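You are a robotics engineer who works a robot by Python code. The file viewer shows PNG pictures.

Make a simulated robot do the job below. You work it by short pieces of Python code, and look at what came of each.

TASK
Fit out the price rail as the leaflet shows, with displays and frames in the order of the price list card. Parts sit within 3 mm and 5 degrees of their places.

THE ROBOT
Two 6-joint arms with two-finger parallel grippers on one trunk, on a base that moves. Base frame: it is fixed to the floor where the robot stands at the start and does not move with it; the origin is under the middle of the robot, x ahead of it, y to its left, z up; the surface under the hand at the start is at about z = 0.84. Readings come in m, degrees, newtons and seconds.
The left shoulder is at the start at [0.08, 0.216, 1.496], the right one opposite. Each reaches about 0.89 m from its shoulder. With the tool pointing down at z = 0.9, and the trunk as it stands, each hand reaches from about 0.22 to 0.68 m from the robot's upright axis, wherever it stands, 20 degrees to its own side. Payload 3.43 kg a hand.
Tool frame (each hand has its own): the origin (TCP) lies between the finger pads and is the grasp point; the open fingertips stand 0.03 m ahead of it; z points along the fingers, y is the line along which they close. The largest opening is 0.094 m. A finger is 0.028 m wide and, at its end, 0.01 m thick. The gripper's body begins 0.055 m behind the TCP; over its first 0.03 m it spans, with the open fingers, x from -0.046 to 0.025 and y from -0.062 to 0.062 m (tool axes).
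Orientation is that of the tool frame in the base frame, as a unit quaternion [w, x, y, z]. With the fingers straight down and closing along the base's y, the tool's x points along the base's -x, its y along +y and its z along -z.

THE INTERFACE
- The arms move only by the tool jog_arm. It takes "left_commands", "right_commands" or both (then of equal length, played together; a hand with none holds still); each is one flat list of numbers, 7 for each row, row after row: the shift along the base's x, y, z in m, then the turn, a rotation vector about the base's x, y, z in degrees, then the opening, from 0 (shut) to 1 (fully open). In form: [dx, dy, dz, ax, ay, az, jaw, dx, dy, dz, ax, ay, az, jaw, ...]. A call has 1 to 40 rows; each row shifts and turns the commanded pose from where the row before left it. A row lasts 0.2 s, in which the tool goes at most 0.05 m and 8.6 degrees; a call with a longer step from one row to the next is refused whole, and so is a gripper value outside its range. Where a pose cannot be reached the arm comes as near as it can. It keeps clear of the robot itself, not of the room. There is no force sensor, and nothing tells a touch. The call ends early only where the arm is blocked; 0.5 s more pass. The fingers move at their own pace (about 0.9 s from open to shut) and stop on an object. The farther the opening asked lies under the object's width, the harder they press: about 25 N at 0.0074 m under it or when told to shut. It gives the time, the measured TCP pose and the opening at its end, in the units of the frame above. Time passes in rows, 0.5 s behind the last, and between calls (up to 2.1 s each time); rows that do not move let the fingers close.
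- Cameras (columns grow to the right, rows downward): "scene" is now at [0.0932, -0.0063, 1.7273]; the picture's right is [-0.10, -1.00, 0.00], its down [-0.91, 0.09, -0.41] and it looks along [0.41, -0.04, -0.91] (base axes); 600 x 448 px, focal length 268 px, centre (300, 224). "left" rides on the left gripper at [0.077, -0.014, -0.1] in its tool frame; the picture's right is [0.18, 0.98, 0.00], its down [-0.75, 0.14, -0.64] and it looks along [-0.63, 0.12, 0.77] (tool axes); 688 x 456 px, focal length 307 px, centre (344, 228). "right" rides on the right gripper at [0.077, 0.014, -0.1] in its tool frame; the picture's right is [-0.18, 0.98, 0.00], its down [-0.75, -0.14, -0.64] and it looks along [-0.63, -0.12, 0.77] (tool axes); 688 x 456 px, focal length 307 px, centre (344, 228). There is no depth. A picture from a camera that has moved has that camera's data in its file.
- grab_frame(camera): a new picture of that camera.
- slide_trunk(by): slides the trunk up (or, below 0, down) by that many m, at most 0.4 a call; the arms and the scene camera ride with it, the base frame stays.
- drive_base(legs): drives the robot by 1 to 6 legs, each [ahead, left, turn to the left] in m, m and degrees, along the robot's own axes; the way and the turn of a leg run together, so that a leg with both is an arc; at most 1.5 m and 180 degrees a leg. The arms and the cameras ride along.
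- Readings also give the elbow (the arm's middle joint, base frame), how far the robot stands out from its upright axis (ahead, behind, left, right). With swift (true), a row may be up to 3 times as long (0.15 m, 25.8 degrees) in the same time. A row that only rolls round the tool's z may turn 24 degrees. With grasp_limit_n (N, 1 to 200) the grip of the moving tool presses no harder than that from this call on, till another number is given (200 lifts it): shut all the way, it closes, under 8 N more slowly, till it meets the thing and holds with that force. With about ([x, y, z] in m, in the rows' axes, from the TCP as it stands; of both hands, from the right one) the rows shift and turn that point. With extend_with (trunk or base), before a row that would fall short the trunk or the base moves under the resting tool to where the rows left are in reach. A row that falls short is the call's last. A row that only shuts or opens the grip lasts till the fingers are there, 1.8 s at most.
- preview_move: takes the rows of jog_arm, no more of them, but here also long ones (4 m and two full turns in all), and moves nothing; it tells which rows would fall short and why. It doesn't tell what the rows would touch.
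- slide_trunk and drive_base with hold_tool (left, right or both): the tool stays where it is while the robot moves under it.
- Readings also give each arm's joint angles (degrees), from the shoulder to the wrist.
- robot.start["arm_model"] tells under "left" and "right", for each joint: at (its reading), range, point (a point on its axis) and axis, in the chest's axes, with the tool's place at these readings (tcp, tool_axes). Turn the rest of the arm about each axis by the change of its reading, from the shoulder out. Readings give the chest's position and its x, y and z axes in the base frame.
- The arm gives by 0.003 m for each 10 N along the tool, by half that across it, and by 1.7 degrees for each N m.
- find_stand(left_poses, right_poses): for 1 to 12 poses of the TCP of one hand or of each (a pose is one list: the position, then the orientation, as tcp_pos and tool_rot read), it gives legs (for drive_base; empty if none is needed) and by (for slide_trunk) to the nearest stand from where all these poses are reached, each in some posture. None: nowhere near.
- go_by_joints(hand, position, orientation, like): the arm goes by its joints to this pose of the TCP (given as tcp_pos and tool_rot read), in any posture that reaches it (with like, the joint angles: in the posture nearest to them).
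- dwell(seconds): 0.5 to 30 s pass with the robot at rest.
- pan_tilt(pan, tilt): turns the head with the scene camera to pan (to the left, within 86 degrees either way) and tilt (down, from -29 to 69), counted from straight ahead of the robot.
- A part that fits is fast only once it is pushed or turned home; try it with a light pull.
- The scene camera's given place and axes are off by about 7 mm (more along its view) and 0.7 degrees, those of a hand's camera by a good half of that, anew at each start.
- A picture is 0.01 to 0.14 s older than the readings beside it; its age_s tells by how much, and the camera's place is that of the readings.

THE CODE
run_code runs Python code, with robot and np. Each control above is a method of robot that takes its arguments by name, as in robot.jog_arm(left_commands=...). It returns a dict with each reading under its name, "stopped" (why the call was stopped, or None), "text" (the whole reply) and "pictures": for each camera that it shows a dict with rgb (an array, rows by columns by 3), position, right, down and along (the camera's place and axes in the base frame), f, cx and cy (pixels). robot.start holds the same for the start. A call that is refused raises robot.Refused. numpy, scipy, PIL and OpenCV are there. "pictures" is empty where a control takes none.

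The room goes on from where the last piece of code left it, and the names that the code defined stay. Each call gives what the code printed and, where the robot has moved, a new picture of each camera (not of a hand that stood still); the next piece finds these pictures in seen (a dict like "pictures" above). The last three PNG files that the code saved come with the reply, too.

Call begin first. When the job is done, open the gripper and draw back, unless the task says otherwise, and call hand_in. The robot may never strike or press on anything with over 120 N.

Request:
begin()

```text
The code runs in /workdir/runs/start0.
t: 0.0
left_tcp_pos: [0.5512, 0.1599, 1.0597]
left_tool_rot: [0.0, -0.001, 1.0, 0.001]
left_width: 0.0943
left_joint angles: [-6.8, 21.5, 0.0, 92.3, 0.0, -113.8, 6.8]
left_elbow: [0.245, 0.1951, 1.1731]
right_tcp_pos: [0.5068, -0.3224, 0.9989]
right_tool_rot: [0.0, 0.0, 1.0, 0.0]
right_width: 0.0941
right_joint angles: [14.0, 14.1, 0.0, 91.9, 0.0, -106.0, -14.0]
right_elbow: [0.2008, -0.2439, 1.1531]
trunk travel left (down, up): [-0.827, 0.013]
robot x, y, heading: [0.002, 0.0023, 0.0]
stands out: [0.596, 0.332, 0.304, 0.384]
chest position: [0.0006, 0.0002, 1.495]
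chest axes: [[1.0, 0.0, -0.0002], [0.0, 1.0, 0.0], [0.0002, 0.0, 1.0]]
head pan, tilt: [-5.7, 65.8]
at 0 s; pictures: scene, right, left
```

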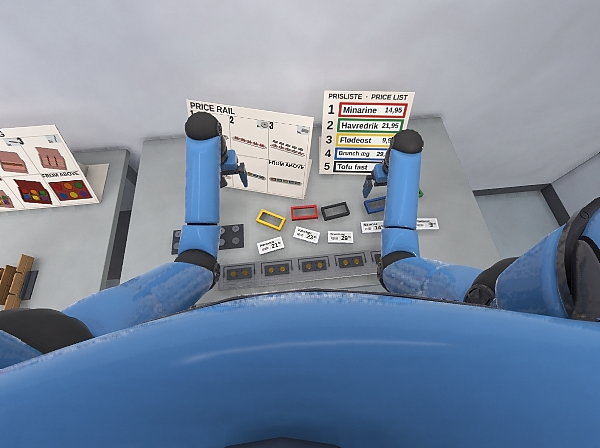

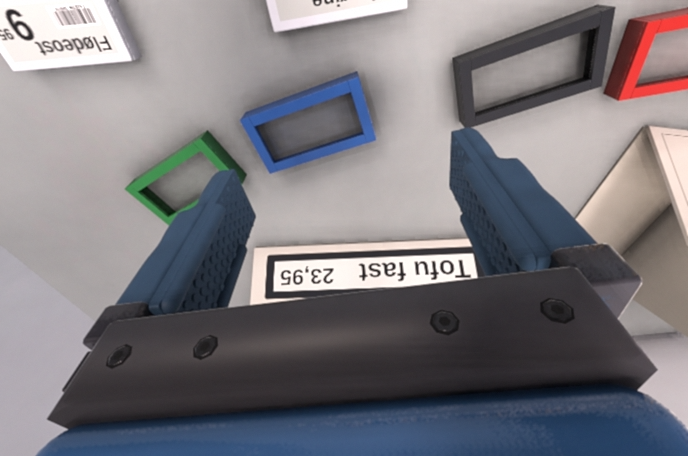

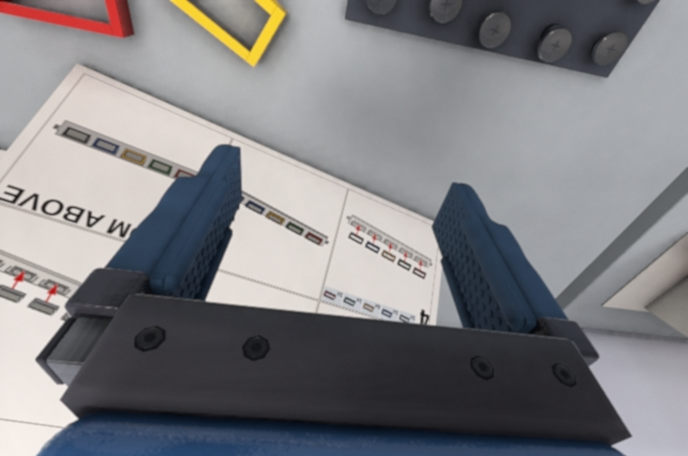

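```python
import numpy as np, cv2, os
from PIL import Image
print(robot.start.keys())
print(robot.start['arm_model'])
p=robot.start['pictures']
for k in p: print(k,{a:b for a,b in p[k].items() if a!='rgb'})
def crop(img,box,s,name):
    x0,y0,x1,y1=box
    im=Image.fromarray(np.asarray(img).astype(np.uint8)).crop(box).resize((int((x1-x0)*s),int((y1-y0)*s)),Image.LANCZOS); im.save(name); return name
crop(p['scene']['rgb'],(150,80,470,310),4,'a.png')
print(os.getcwd())
```

```text
dict_keys(['stopped', 'text', 't', 'left_tcp_pos', 'left_tool_rot', 'left_width', 'left_joint angles', 'left_elbow', 'right_tcp_pos', 'right_tool_rot', 'right_width', 'right_joint angles', 'right_elbow', 'trunk travel left (down, up)', 'robot x, y, heading', 'stands out', 'chest position', 'chest axes', 'head pan, tilt', 'pictures', 'arm_model'])
{'left': {'at': [-6.79, 21.54, 0.0, 92.26, 0.0, -113.8, 6.79], 'range': [[-107.0, 107.0], [-66.0, 124.0], [0.0, 0.0], [2.0, 147.0], [-164.0, 164.0], [-115.0, 115.0], [-172.0, 172.0]], 'point': [[0.0796, 0.2157, 0.1021], [0.0796, 0.2157, 0.0002], [0.1193, 0.211, -0.1009], [0.246, 0.1959, -0.3233], [0.3532, 0.1831, -0.3161], [0.5494, 0.1597, -0.2289], [0.5494, 0.1597, -0.2989]], 'axis': [[-0.0002, 0.0, 1.0], [-0.1183, -0.993, 0.0], [0.0, 0.0, 0.0], [-0.1183, -0.993, 0.0], [-0.9084, 0.1082, -0.4038], [-0.1183, -0.993, 0.0], [-0.0002, 0.0, 1.0]], 'slides': [False, False, False, False, False, False, False], 'tcp': [0.5494, 0.1597, -0.4339], 'tool_axes': [[-1.0, 0.0001, -0.0002], [0.0001, 1.0, 0.0], [0.0002, 0.0, -1.0]]}, 'right': {'at': [13.97, 14.11, 0.0, 91.87, 0.0, -105.98, -13.97], 'range': [[-107.0, 107.0], [-66.0, 124.0], [0.0, 0.0], [2.0, 147.0], [-164.0, 164.0], [-115.0, 115.0], [-172.0, 172.0]], 'point': [[0.0796, -0.2156, 0.1021], [0.0796, -0.2156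, 0.0002], [0.1054, -0.222, -0.1052], [0.2003, -0.2456, -0.3422], [0.305, -0.2716, -0.3498], [0.5064, -0.3217, -0.2903], [0.5064, -0.3217, -0.3603]], 'axis': [[0.0002, 0.0, -1.0], [-0.2414, -0.9704, 0.0], [0.0, 0.0, 0.0], [-0.2414, -0.9704, 0.0], [0.9329, -0.232, 0.2755], [-0.2414, -0.9704, 0.0001], [0.0002, -0.0001, -1.0]], 'slides': [False, False, False, False, False, False, False], 'tcp': [0.5065, -0.3218, -0.4953], 'tool_axes': [[-1.0, 0.0001, -0.0002], [0.0001, 1.0, -0.0001], [0.0002, -0.0001, -1.0]]}}
scene {'position': array([ 0.0932, -0.0063,  1.7273]), 'right': array([-0.0986, -0.9951,  0.    ]), 'down': array([-0.9075,  0.0899, -0.4104]), 'along': array([ 0.4084, -0.0405, -0.9119]), 'f': 267.7, 'cx': 300.0, 'cy': 224.0, 'age_s': 0.02}
right {'position': array([ 0.4299, -0.3068,  1.0996]), 'right': array([0.1833, 0.9831, 0.0014]), 'down': array([ 0.754 , -0.1415,  0.6415]), 'along': array([ 0.6308, -0.1165, -0.7672]), 'f': 307.3, 'cx': 344.0, 'cy': 228.0, 'age_s': 0.031}
left {'position': array([0.4737, 0.1436, 1.1599]), 'right': array([-1.851e-01,  9.827e-01,  7.000e-04]), 'down': array([0.7539, 0.1416, 0.6416]), 'along': array([ 0.6304,  0.1193, -0.7671]), 'f': 307.3, 'cx': 344.0, 'cy': 228.0, 'age_s': 0.041}
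/workdir/runs/start0
at 0 s; pictures: a.png
```

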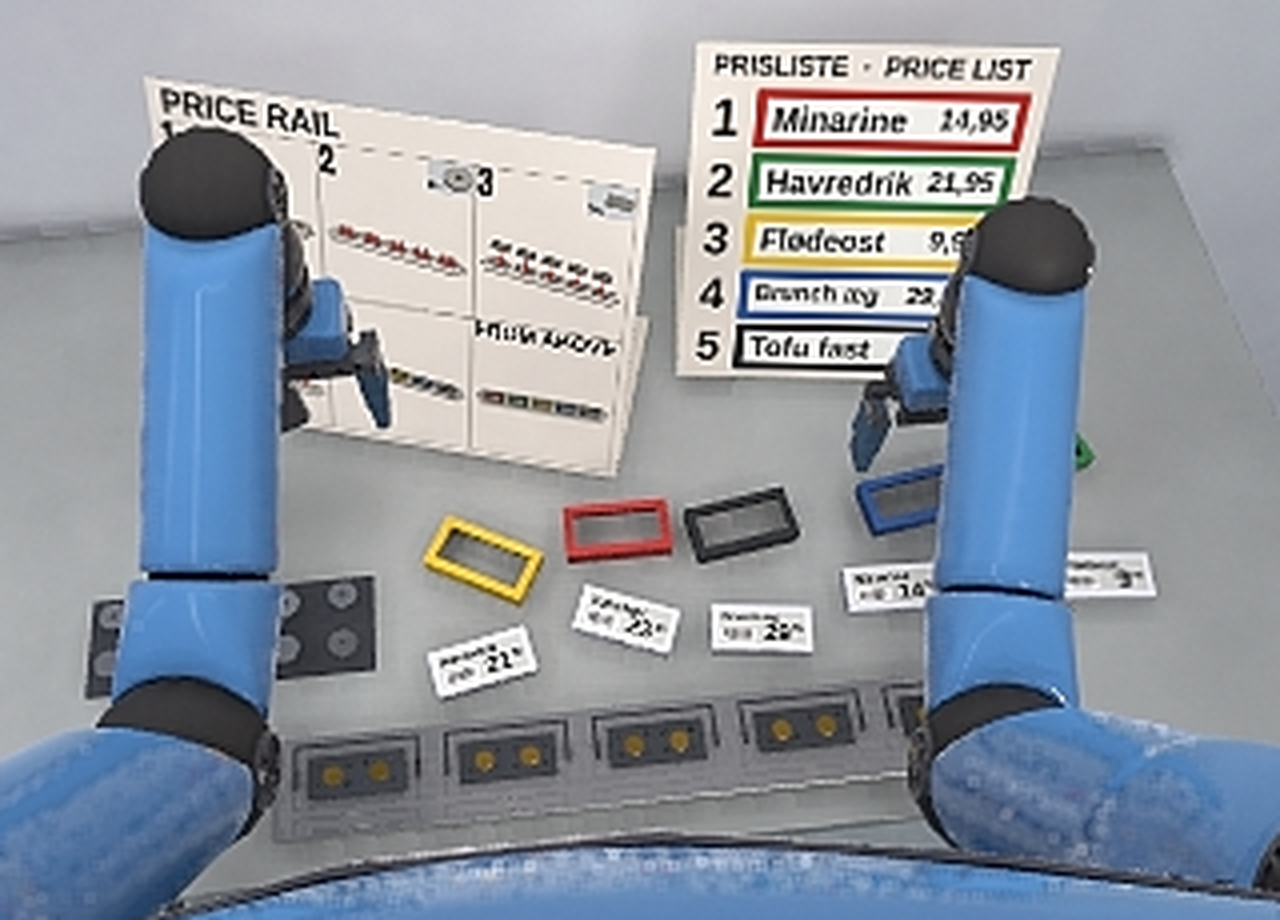

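```python
from scipy.spatial.transform import Rotation as R
def ray(P,u,v):
    d=np.array(P['along'])+np.array(P['right'])*(u-P['cx'])/P['f']+np.array(P['down'])*(v-P['cy'])/P['f']
    return np.array(P['position']),d/np.linalg.norm(d)
def onz(P,u,v,z):
    o,d=ray(P,u,v); return o+d*(z-o[2])/d[2]
def proj(P,X):
    X=np.asarray(X,float)-np.array(P['position'])
    M=np.array([P['right'],P['down'],P['along']]).T
    c=np.linalg.solve(M,X.T).T
    return np.stack([P['cx']+P['f']*c[...,0]/c[...,2],P['cy']+P['f']*c[...,1]/c[...,2]],-1)
def tri(obs):
    A=np.zeros((3,3));b=np.zeros(3)
    for P,u,v in obs:
        o,d=ray(P,u,v);M=np.eye(3)-np.outer(d,d);A+=M;b+=M@o
    X=np.linalg.solve(A,b)
    return X,[np.round(proj(P,X)-[u,v],1) for P,u,v in obs]
np.set_printoptions(precision=4,suppress=True,linewidth=150)
S0=p['scene']
for n,(u,v) in dict(leafBL=(80,455),leafBR=(615,475),listBL=(678,375),yellow=(483,558),red=(617,530),black=(742,523),tray=(375,625),r1=(356,772),r2=(507,758),r3=(657,742),r4=(803,727),d21=(482,662),d9=(1105,575),railfront=(280,840),tblR=(1165,148)).items():
    print(n,onz(S0,150+u/4,80+v/4,0.84))
print(tri([(S0,150+522/4,80+603/4),(p['left'],286,13)]))
print(tri([(S0,150+543/4,80+560/4),(p['left'],286,13)]))
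print(tri([(S0,150+445/4,80+515/4),(p['left'],253,65)]))
print(tri([(S0,150+782/4,80+487/4),(p['right'],460,125)]))
print(tri([(S0,150+615/4,80+475/4),(p['left'],80,65)]))
```

```text
leafBL [0.6661 0.4372 0.84  ]
leafBR [ 0.5938 -0.0702  0.84  ]
listBL [ 0.7007 -0.1443  0.84  ]
yellow [0.5191 0.0591 0.84  ]
red [ 0.5355 -0.066   0.84  ]
black [ 0.5313 -0.1824  0.84  ]
tray [0.4627 0.1584 0.84  ]
r1 [0.3312 0.1759 0.84  ]
r2 [0.3307 0.049  0.84  ]
r3 [ 0.3319 -0.0786  0.84  ]
r4 [ 0.3327 -0.2044  0.84  ]
d21 [0.4185 0.0654 0.84  ]
d9 [ 0.4463 -0.5026  0.84  ]
railfront [0.2807 0.2381 0.84  ]
tblR [ 0.9464 -0.7199  0.84  ]
(array([0.5437, 0.0532, 0.6404]), [array([-4.2,  3. ]), array([-14.7,   6.3])])
(array([0.5386, 0.0457, 0.7407]), [array([-9.5,  5.3]), array([-37.1,  10.1])])
(array([0.5412, 0.0851, 0.8915]), [array([ 0.3, -0.5]), array([ 1.7, -1.9])])
(array([ 0.5558, -0.2254,  0.8417]), [array([0.4, 2. ]), array([1.8, 8.9])])
(array([ 0.5773, -0.068 ,  0.8676]), [array([-0. ,  0.2]), array([-0.3,  0.9])])
at 0 s; pictures: none, as the robot has not moved
```

```python
ST={'r':robot.start}
def q2R(q): return R.from_quat([q[1],q[2],q[3],q[0]])
def R2q(r):
    x,y,z,w=r.as_quat(); return [w,x,y,z]
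DOWN=q2R([0,0,1,0])
def ori(yaw=0,pitch=0,roll=0):
    # pitch>0: fingers point forward (+x) before the yaw
    return R.from_euler('z',yaw,degrees=True)*R.from_euler('y',-pitch,degrees=True)*R.from_euler('x',roll,degrees=True)*DOWN
def pose(h): r=ST['r']; return np.array(r[h+'_tcp_pos']),q2R(r[h+'_tool_rot'])
JAW={'left':1.0,'right':1.0}
def plan(h,pos,rot=None,jaw=None,v=0.04,w=7.5,frm=None,n=None):
    p0,r0=frm if frm is not None else pose(h)
    if rot is None: rot=r0
    if jaw is None: jaw=JAW[h]
    d=np.array(pos)-p0; rv=(rot*r0.inv()).as_rotvec(degrees=True)
    if n is None: n=max(1,int(np.ceil(max(np.linalg.norm(d)/v,np.linalg.norm(rv)/w))))
    return [list(d/n)+list(rv/n)+[jaw] for i in range(n)]
def show(h):
    r=ST['r'];pp,rr=pose(h)
    e=(rr*DOWN.inv()).as_euler('xyz',degrees=True)
    print(h,'t',r['t'],'pos',pp,'rpy',np.round([e[0],-e[1],e[2]],2),'w',r[h+'_width'],'J',r[h+'_joint angles'],'stop',r['stopped'])
def jog(h,rows,quiet=False,**kw):
    for i in range(0,len(rows),40):
        r=robot.jog_arm(**{h+'_commands':[float(x) for row in rows[i:i+40] for x in row]},**kw); ST['r']=r
        JAW[h]=rows[min(i+39,len(rows)-1)][6]
        if r['stopped']: print('STOPPED',r['stopped'],r['text']); break
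    if not quiet: show(h)
    return r
def mv(h,pos,rot=None,jaw=None,v=0.04,w=7.5,quiet=False,**kw):
    return jog(h,plan(h,pos,rot,jaw,v,w),quiet,**kw)
def prev(h,pos,rot=None):
    rows=plan(h,pos,rot)
    r=robot.preview_move(**{h+'_commands':[float(x) for row in rows for x in row]}); print(r['text'])
def grab(c):
    r=robot.grab_frame(camera=c); return r['pictures'][c]
def save(P,name,s=2,rot=False,box=None):
    im=Image.fromarray(np.asarray(P['rgb']).astype(np.uint8))
    if box: im=im.crop(box)
    im=im.resize((int(im.width*s),int(im.height*s)),Image.LANCZOS)
    if rot: im=im.rotate(180)
    im.save(name)
mv('left',[0.45,0.16,1.12])
prev('left',[0.47,0.14,1.17],ori(0,30))
prev('right',[0.40,-0.45,1.12],ori(0,0))
```

```text
left t 0.9 pos [0.541  0.1611 1.0652] rpy [0.11 0.   0.11] w 0.0943 J [-6.9, 20.4, 0.0, 94.8, 0.0, -115.3, 6.9] stop None
every row is in reach
right hand would fall short: row 3, 4, 5, 6 (row 3: joint 5 at its end (1 is at the shoulder); short by 0.023 m and 0.0 degrees; no clear posture reaches the last pose from here; it does with the base -0.141 m ahead and 0.141 to the left; it does with the tool turned by [-30.0, 0.0, 0.0] degrees about the base axes; with extend_with the robot looks for a place from which the rows are in reach)
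at 1 s; pictures: scene, left
```

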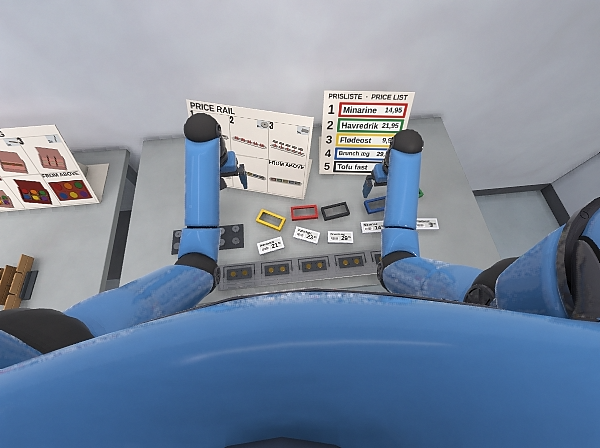

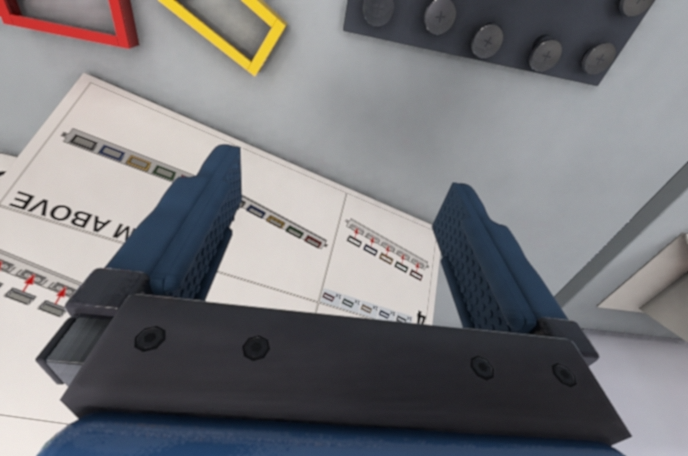

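```python
print(ST['r']['text'])
r=mv('left',[0.50,0.14,1.15],ori(0,30))
print(r['text'])
save(r['pictures']['left'],'a.png',2,True)
```

```text
t: 0.9
left_tcp_pos: [0.541, 0.1611, 1.0652]
left_tool_rot: [0.0, -0.001, 1.0, 0.001]
left_width: 0.0943
left_joint angles: [-6.9, 20.4, 0.0, 94.8, 0.0, -115.3, 6.9]
left_elbow: [0.2395, 0.1948, 1.1671]
left hand out of reach, approached as far as the arm can: row 1 (row 1: joint 5 at its end (1 is at the shoulder); short by 0.029 m and 0.0 degrees)
right_tcp_pos: [0.5073, -0.3225, 0.9985]
right_tool_rot: [0.0, 0.0, 1.0, 0.0]
right_width: 0.0941
right_joint angles: [14.0, 14.2, 0.0, 91.8, 0.0, -105.9, -14.0]
right_elbow: [0.2008, -0.2439, 1.1531]
left joints allow a turn about the tool's z of: [180.0, -160.0]
trunk travel left (down, up): [-0.827, 0.013]
robot x, y, heading: [0.002, 0.0023, 0.0]
stands out: [0.587, 0.332, 0.304, 0.384]
chest position: [0.0009, 0.0002, 1.495]
chest axes: [[1.0, 0.0, -0.0005], [0.0, 1.0, 0.0], [0.0005, 0.0, 1.0]]
head pan, tilt: [-5.7, 65.8]
left t 2.5 pos [0.4993 0.1388 1.1519] rpy [ 0.   30.13  0.  ] w 0.0943 J [-13.8, 5.1, 0.0, 128.2, -7.2, -103.7, 10.3] stop None
t: 2.5
left_tcp_pos: [0.4993, 0.1388, 1.1519]
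left_tool_rot: [0.26, 0.0, 0.966, 0.0]
left_width: 0.0943
left_joint angles: [-13.8, 5.1, 0.0, 128.2, -7.2, -103.7, 10.3]
left_elbow: [0.1491, 0.1969, 1.138]
right_tcp_pos: [0.5069, -0.3223, 0.999]
right_tool_rot: [0.0, 0.0, 1.0, 0.0]
right_width: 0.0941
right_joint angles: [14.0, 14.1, 0.0, 91.9, 0.0, -106.0, -14.0]
right_elbow: [0.2008, -0.2439, 1.1531]
left joints allow a turn about the tool's z of: [180.0, -160.0]
trunk travel left (down, up): [-0.827, 0.013]
robot x, y, heading: [0.002, 0.0023, 0.0]
stands out: [0.553, 0.332, 0.304, 0.384]
chest position: [0.0008, 0.0003, 1.495]
chest axes: [[1.0, 0.0, -0.0005], [0.0, 1.0, 0.0], [0.0005, 0.0, 1.0]]
head pan, tilt: [-5.7, 65.8]
Traceback (most recent call last):
  File "code4", line 5, in <module>
    save(r['pictures']['left'],'a.png',2,True)
         ~~~~~~~~~~~~~^^^^^^^^
KeyError: 'left'
at 3 s; pictures: scene, left
```

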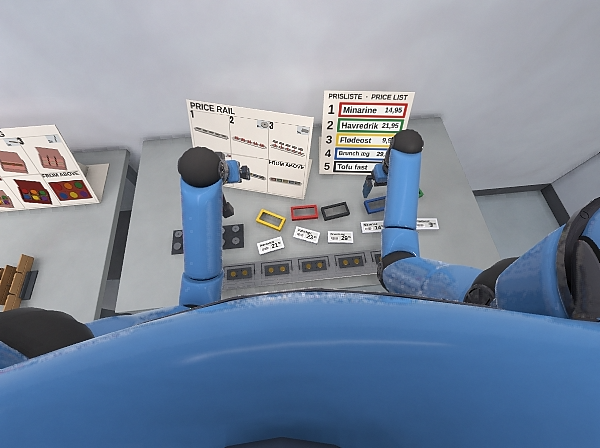

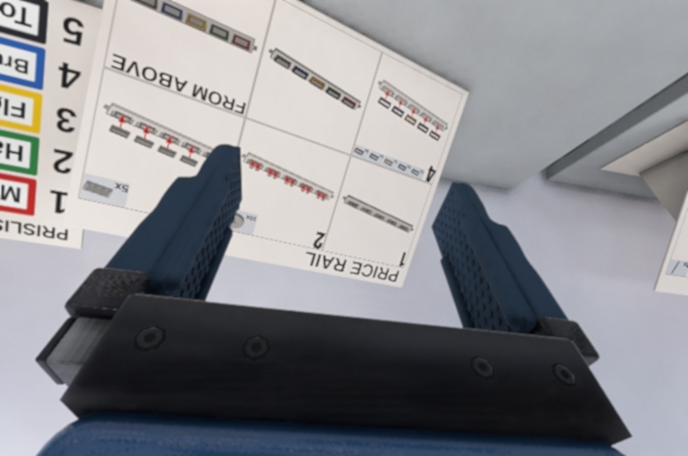

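```python
L1=seen['left'];S1=seen['scene']
print(tri([(S1,150+145/4,80+77/4),(L1,402,287)]))
print(tri([(S1,150+615/4,80+475/4),(p['left'],80,65)]))
print(tri([(S1,150+655/4,80+150/4),(L1,68,230)]))
print(onz(L1,468,92,0.86))
print(L1['position'])
save(L1,'a.png',3,True,(0,0,500,300))
```

```text
(array([0.8394, 0.2818, 1.1119]), [array([ 0.9, -0.2]), array([1.8, 0.2])])
(array([ 0.5772, -0.0679,  0.8677]), [array([-0. ,  0.2]), array([-0.3,  0.9])])
(array([ 0.7109, -0.1099,  1.1212]), [array([0.2, 0.3]), array([0.9, 0.8])])
[0.6899 0.3153 0.86  ]
[0.3825 0.1236 1.1992]
at 3 s; pictures: a.png
```

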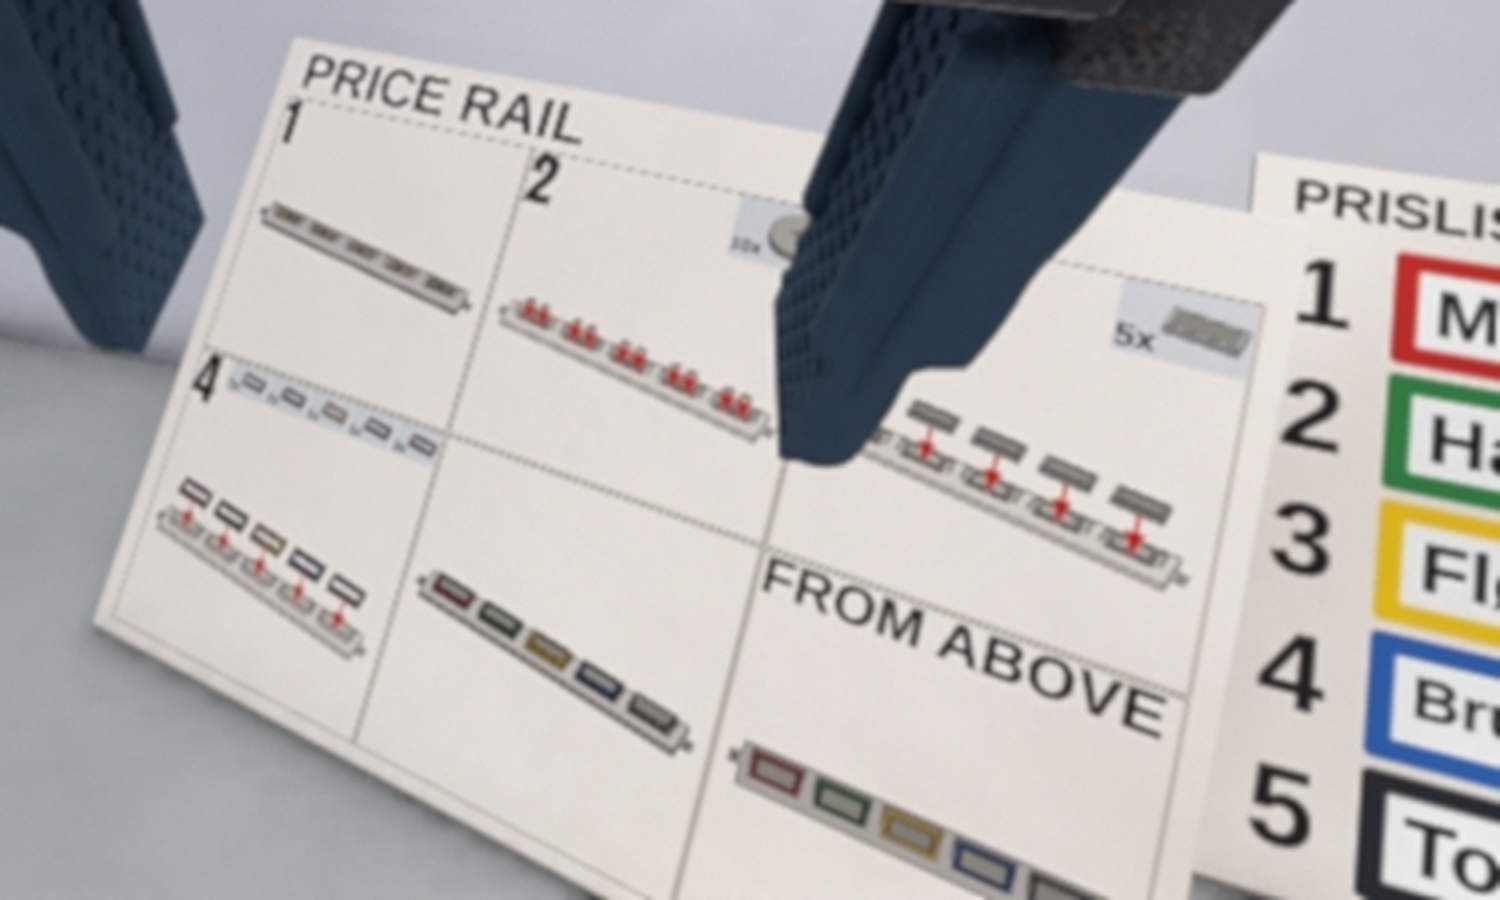

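```python
def jog(h,rows,quiet=False,**kw):
    for i in range(0,len(rows),40):
        r=robot.jog_arm(**{h+'_commands':[float(x) for row in rows[i:i+40] for x in row]},**kw); ST['r']=r
        JAW[h]=rows[min(i+39,len(rows)-1)][6]
        bad=[l for l in r['text'].split('\n') if 'reach' in l or 'block' in l or 'short' in l or 'stopped' in l]
        if r['stopped'] or bad:
            print('STOPPED',r['stopped'],bad); r['bad']=True; break
    if not quiet: show(h)
    return r
CAM={'left':np.array([0.077,-0.014,-0.1]),'right':np.array([0.077,0.014,-0.1])}
TL=np.array([0.8394,0.2818,1.1119]);TR=np.array([0.7109,-0.1099,1.1212]);BR=np.array([0.5772,-0.0679,0.8677]);BL=TL+BR-TR
nl=np.cross(BL-TL,TR-TL);nl/=np.linalg.norm(nl);print(nl,BL)
def leafpt(a,b): return TL+(TR-TL)*a+(BL-TL)*b
def leafpose(a,b,d=0.23,pitch=45,yaw=-22):
    ro=ori(yaw,pitch); c=leafpt(a,b)+nl*d; t=c-ro.apply(CAM['left'])
    tips=[t+ro.apply([x,y,0.03]) for x in(-.014,.014) for y in (-.06,.06)]
    print('tcp',t,'clear',min((q-TL)@nl for q in tips))
    return t,ro
def rect(P,a0,a1,b0,b1,name,W=1400):
    pts=np.array([leafpt(a0,b0),leafpt(a1,b0),leafpt(a1,b1),leafpt(a0,b1)])
    H=int(W*np.linalg.norm(pts[3]-pts[0])/np.linalg.norm(pts[1]-pts[0]))
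    M=cv2.getPerspectiveTransform(proj(P,pts).astype(np.float32),np.float32([[0,0],[W,0],[W,H],[0,H]]))
    Image.fromarray(cv2.warpPerspective(np.asarray(P['rgb']).astype(np.uint8),M,(W,H),flags=cv2.INTER_CUBIC)).save(name)
t,ro=leafpose(0.35,0.3); prev('left',t,ro)
mv('left',t,ro)
P=grab('left'); rect(P,-0.02,0.75,0,0.6,'a.png')
t,ro=leafpose(0.68,0.3); prev('left',t,ro)
mv('left',t,ro)
P=grab('left'); rect(P,0.3,1.02,0,0.6,'b.png')
```

```text
[-0.8282  0.2832  0.4837] [0.7057 0.3238 0.8584]
tcp [0.6851 0.1885 1.1341] clear 0.0765620807170295
every row is in reach
left t 4.1 pos [0.6852 0.1869 1.1341] rpy [  0.04  45.07 -22.37] w 0.0943 J [3.3, 22.0, 0.0, 93.8, 18.4, -74.5, -23.8] stop None
tcp [0.6427 0.0593 1.1372] clear 0.07656208071702951
every row is in reach
left t 5.5 pos [0.6422 0.0595 1.1369] rpy [  0.13  45.06 -22.28] w 0.0943 J [-13.3, 17.4, 0.0, 101.5, 6.5, -74.2, -8.1] stop None
at 6 s; pictures: scene, left, a.png, b.png
```

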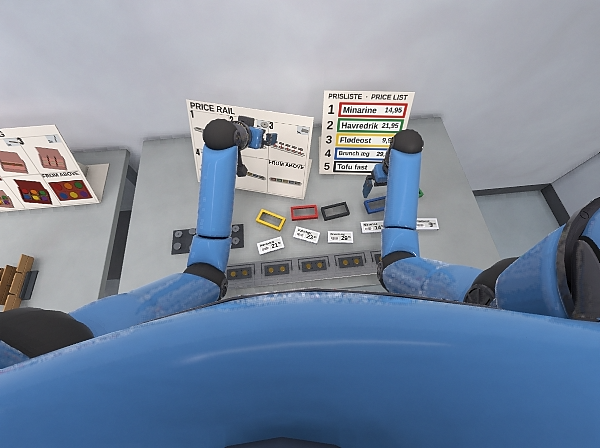

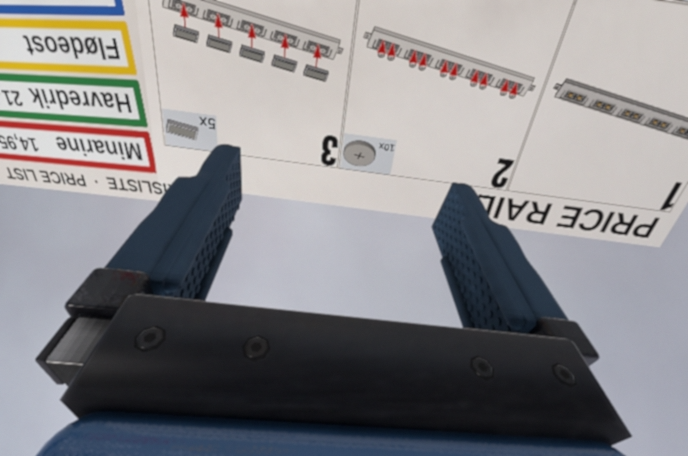

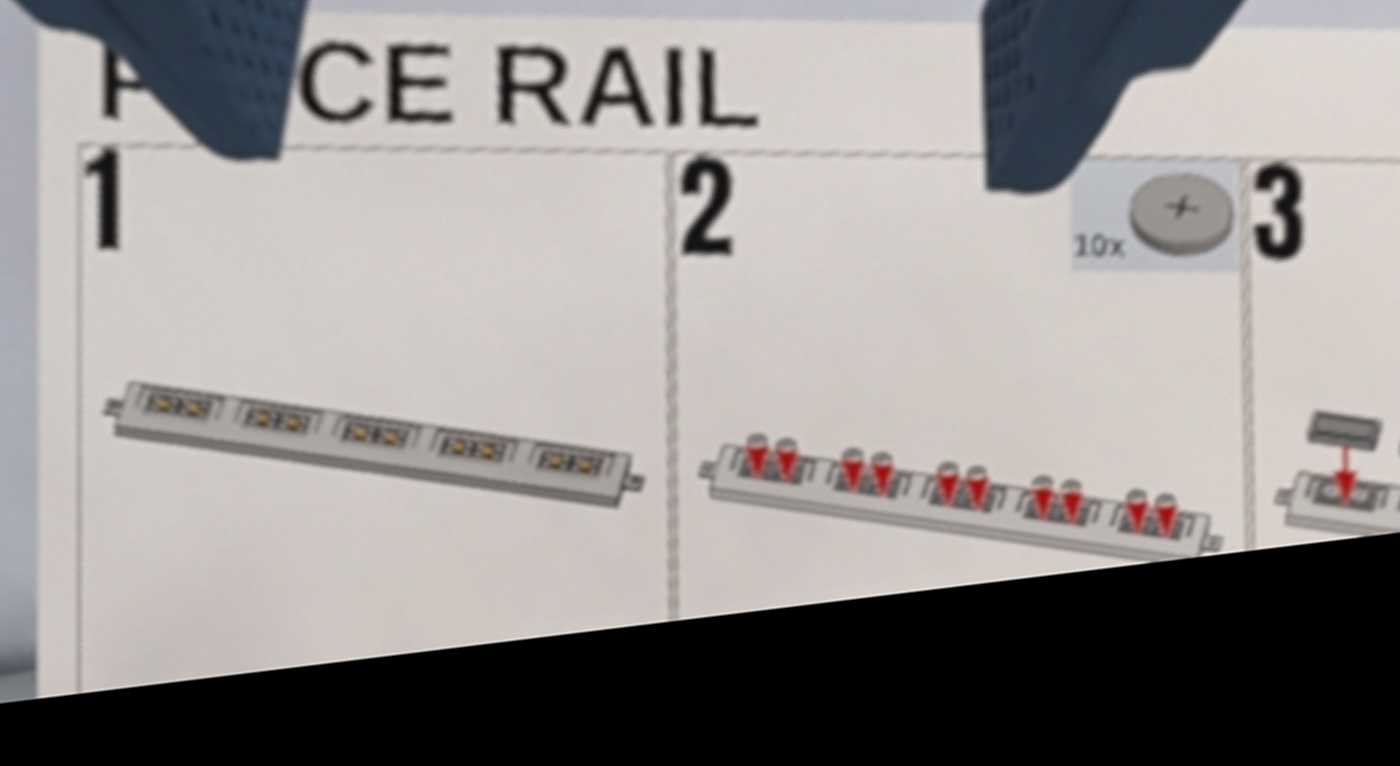

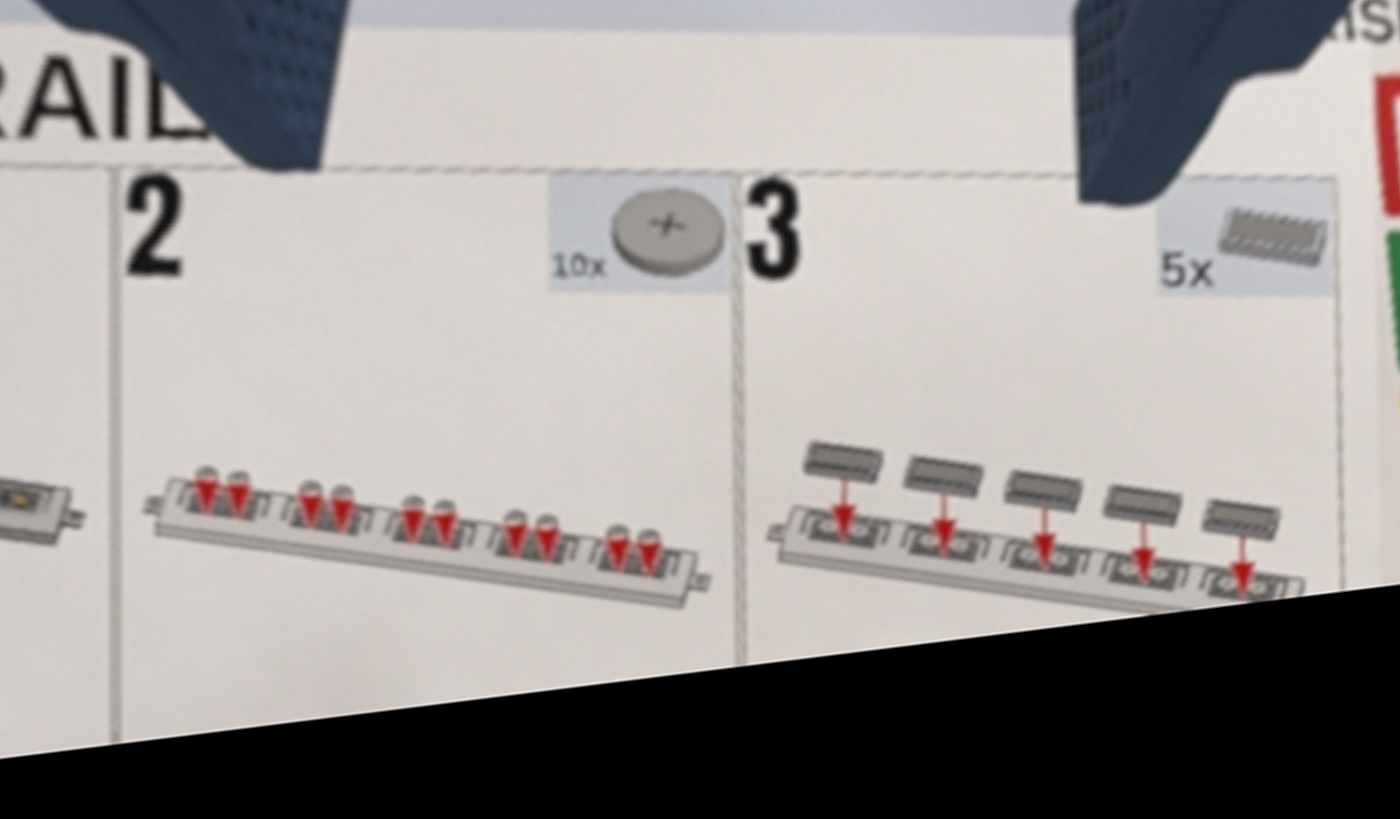

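```python
t,ro=leafpose(0.72,0.68,0.22,33); prev('left',t,ro)
mv('left',t,ro)
P=grab('left'); rect(P,0.3,1.02,0.45,1.02,'b.png')
t,ro=leafpose(0.25,0.68,0.22,33); prev('left',t,ro)
mv('left',t,ro)
P=grab('left'); rect(P,-0.02,0.7,0.45,1.02,'a.png')
```

```text
tcp [0.5894 0.059  1.0107] clear 0.05913308872848354
every row is in reach
left t 7.0 pos [0.5905 0.06   1.0105] rpy [ -0.27  32.82 -21.56] w 0.0943 J [-15.7, 10.8, 0.0, 92.2, 3.5, -70.4, -6.1] stop None
tcp [0.6498 0.2431 1.0063] clear 0.05913308872848359
every row is in reach
left t 8.5 pos [0.6484 0.2437 1.0068] rpy [ -0.1   33.04 -21.98] w 0.0943 J [8.6, 18.7, 0.0, 80.4, 17.2, -70.6, -32.2] stop None
at 9 s; pictures: scene, left, b.png, a.png
```

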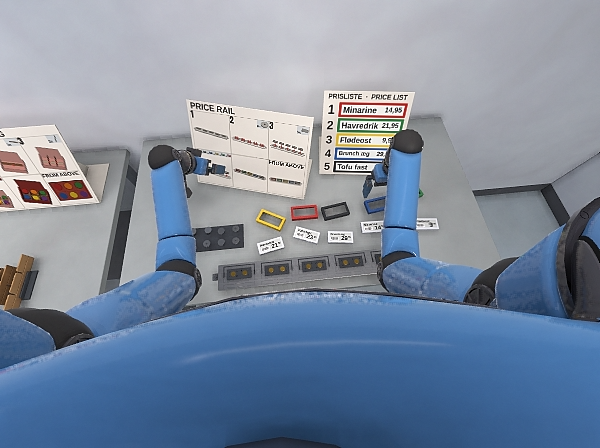

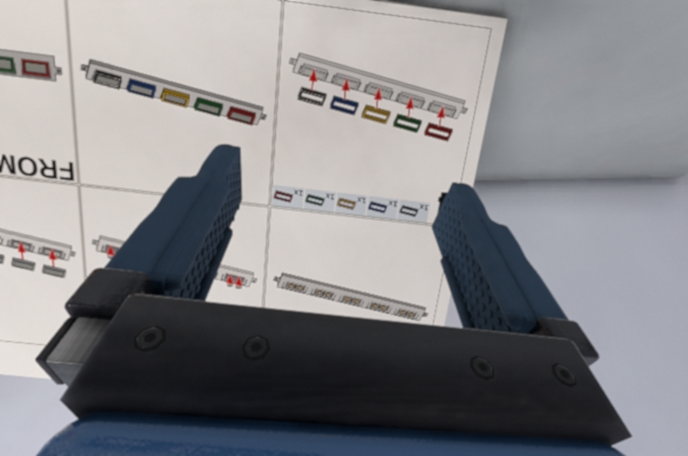

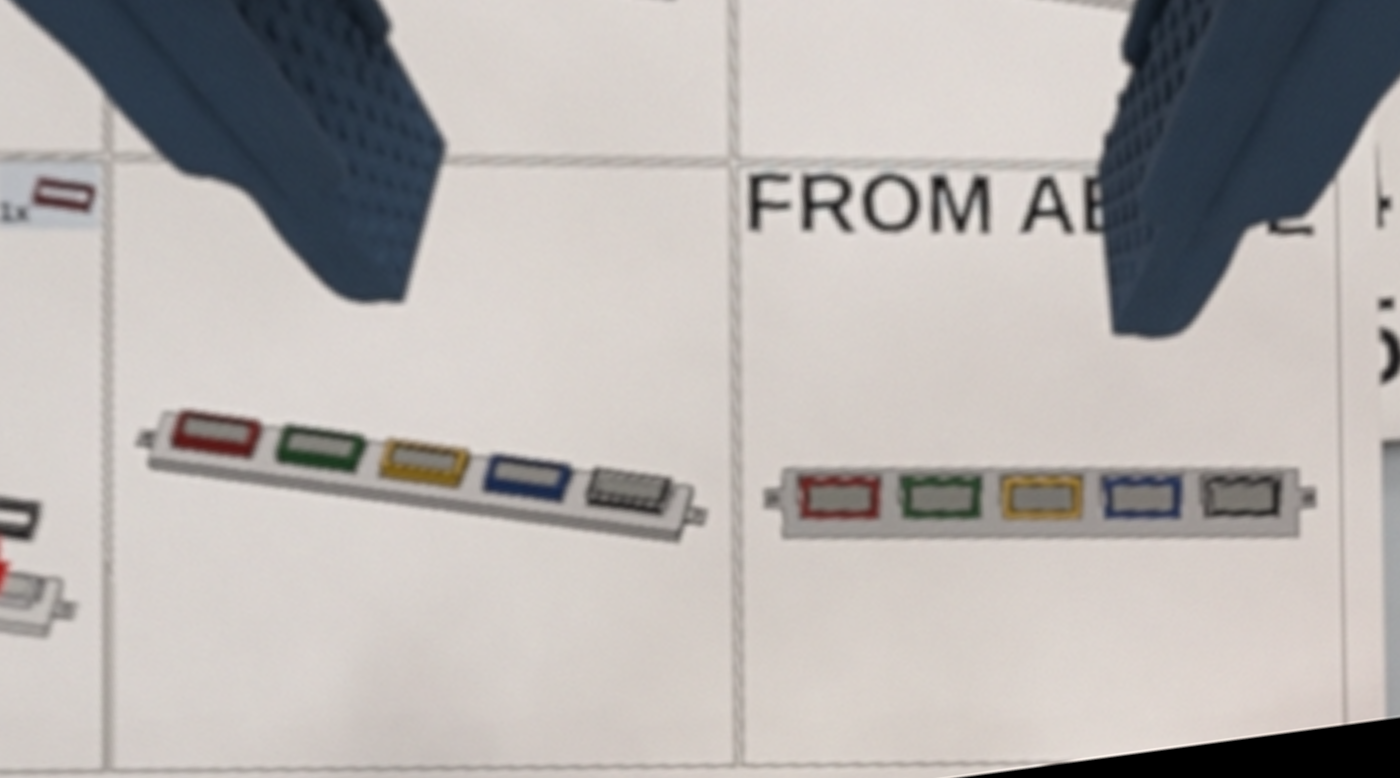

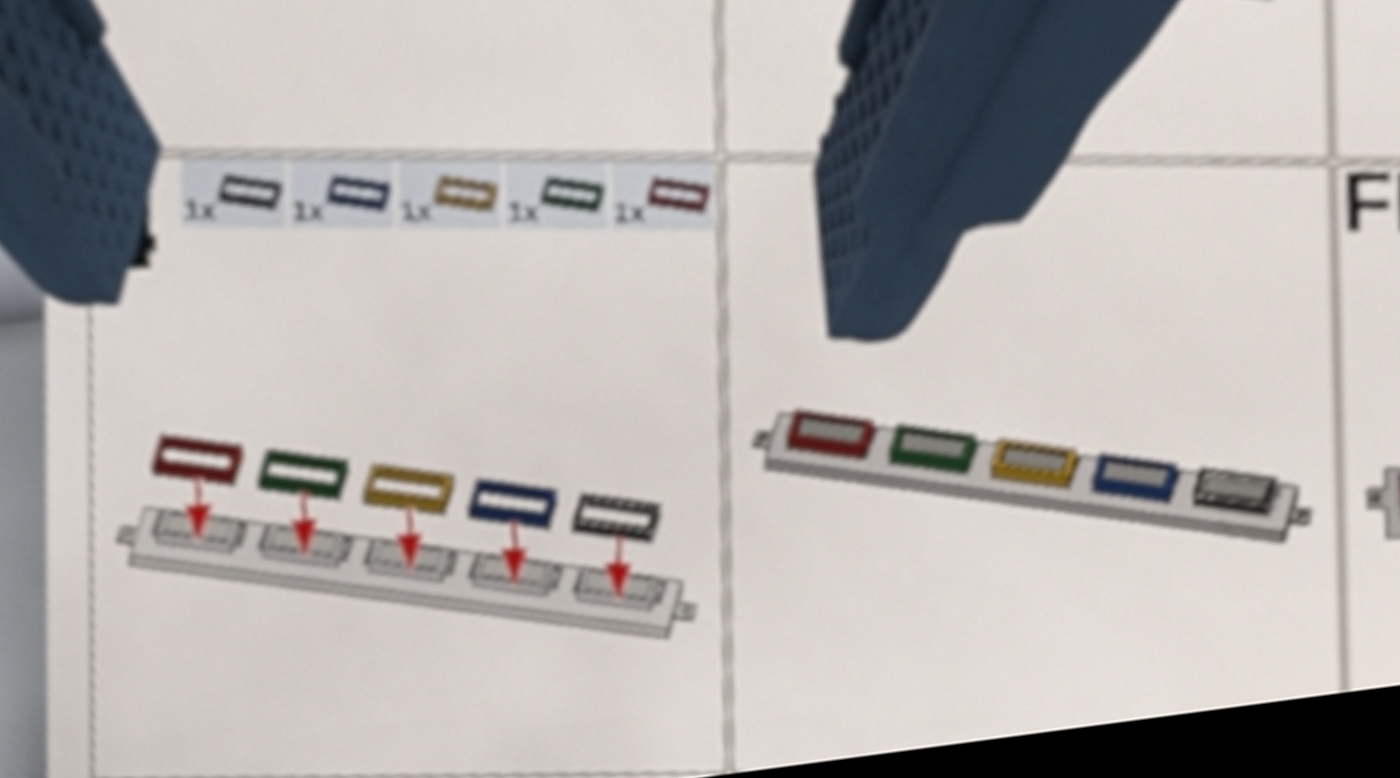

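```python
mv('left',[0.52,0.24,1.0],ori(0,10))
for x,z in [(0.45,0.96),(0.35,0.96),(0.33,0.94),(0.33,0.99)]:
    print(x,z);prev('left',[x,0.22,z],ori(0,0))
mv('left',[0.47,0.23,0.96],ori(0,0))
V=[]
P=grab('left');V.append(P);save(P,'a.png',2,True)
```

```text
left t 10.2 pos [0.5217 0.2393 0.998 ] rpy [ 0.22 10.1   0.1 ] w 0.0943 J [3.3, 8.8, 0.0, 98.4, 0.4, -97.1, -3.2] stop None
0.45 0.96
every row is in reach
0.35 0.96
every row is in reach
0.33 0.94
every row is in reach
0.33 0.99
every row is in reach
left t 11.0 pos [0.4698 0.2299 0.9603] rpy [ 0.11  0.11 -0.  ] w 0.0943 J [2.1, 5.4, 0.0, 96.1, 0.0, -101.5, -2.1] stop None
at 11 s; pictures: scene, left, a.png
```

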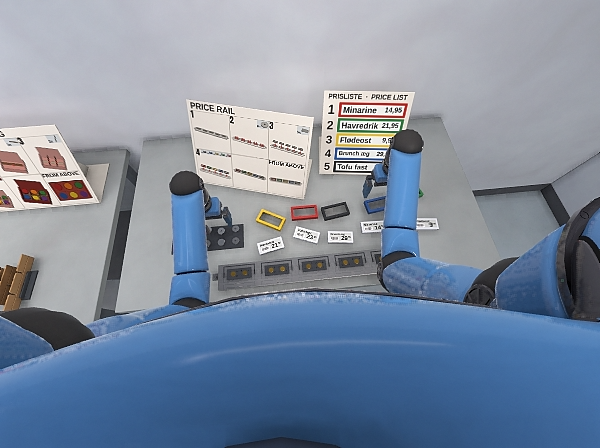

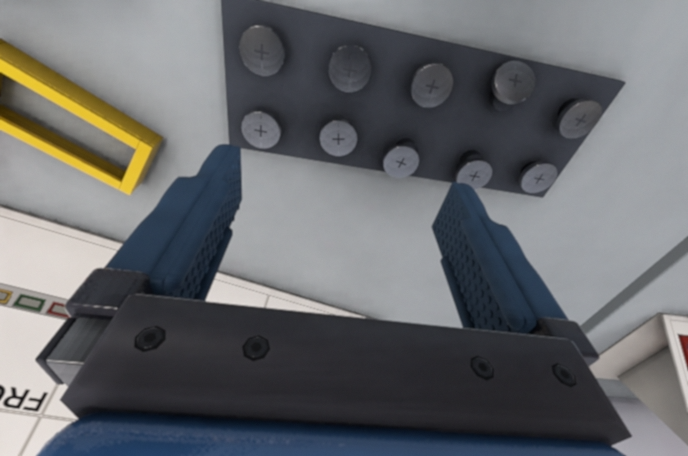

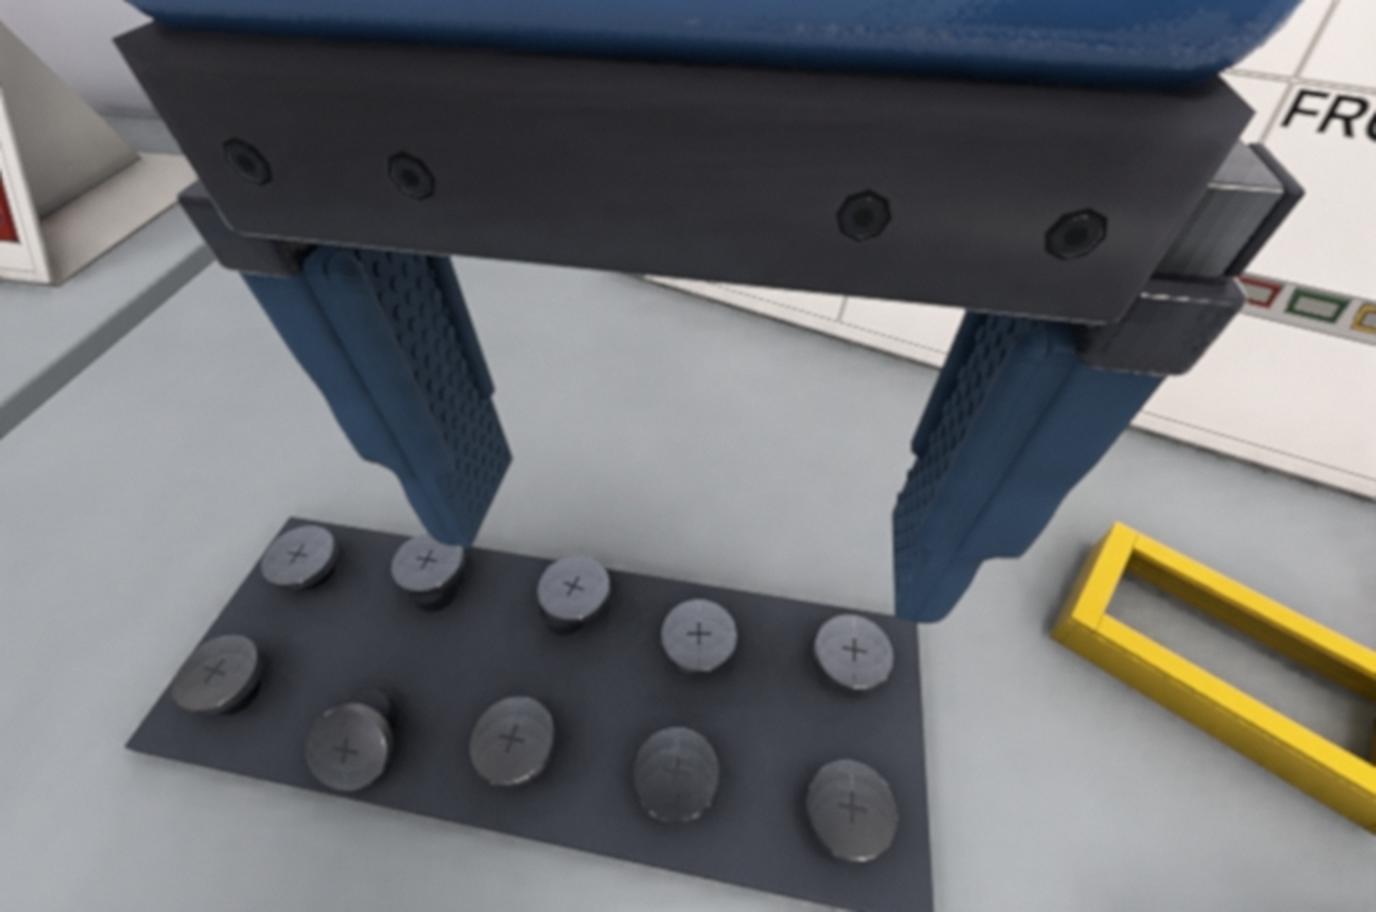

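```python
mv('left',[0.41,0.23,0.93],ori(0,0))
P=grab('left');V.append(P);save(P,'a.png',2,True)
mv('left',[0.35,0.15,0.94],ori(0,0))
P=grab('left');V.append(P);save(P,'b.png',2,True)
mv('left',[0.30,0.15,0.92],ori(0,0))
P=grab('left');V.append(P);save(P,'c.png',2,True)
```

```text
left t 11.9 pos [0.4109 0.2316 0.9316] rpy [ 0.11 -0.    0.  ] w 0.0943 J [2.9, -4.2, 0.0, 101.8, 0.0, -97.5, -2.9] stop None
left t 13.0 pos [0.349  0.1496 0.9408] rpy [ 0.11 -0.23  0.  ] w 0.0943 J [-13.8, -12.3, 0.0, 111.1, 0.1, -98.9, 13.8] stop None
left t 13.8 pos [0.2992 0.1491 0.9186] rpy [-0.11  0.23  0.  ] w 0.0943 J [-16.7, -20.1, 0.0, 113.4, 0.1, -93.1, 16.7] stop None
at 14 s; pictures: scene, left, a.png, b.png, c.png
```

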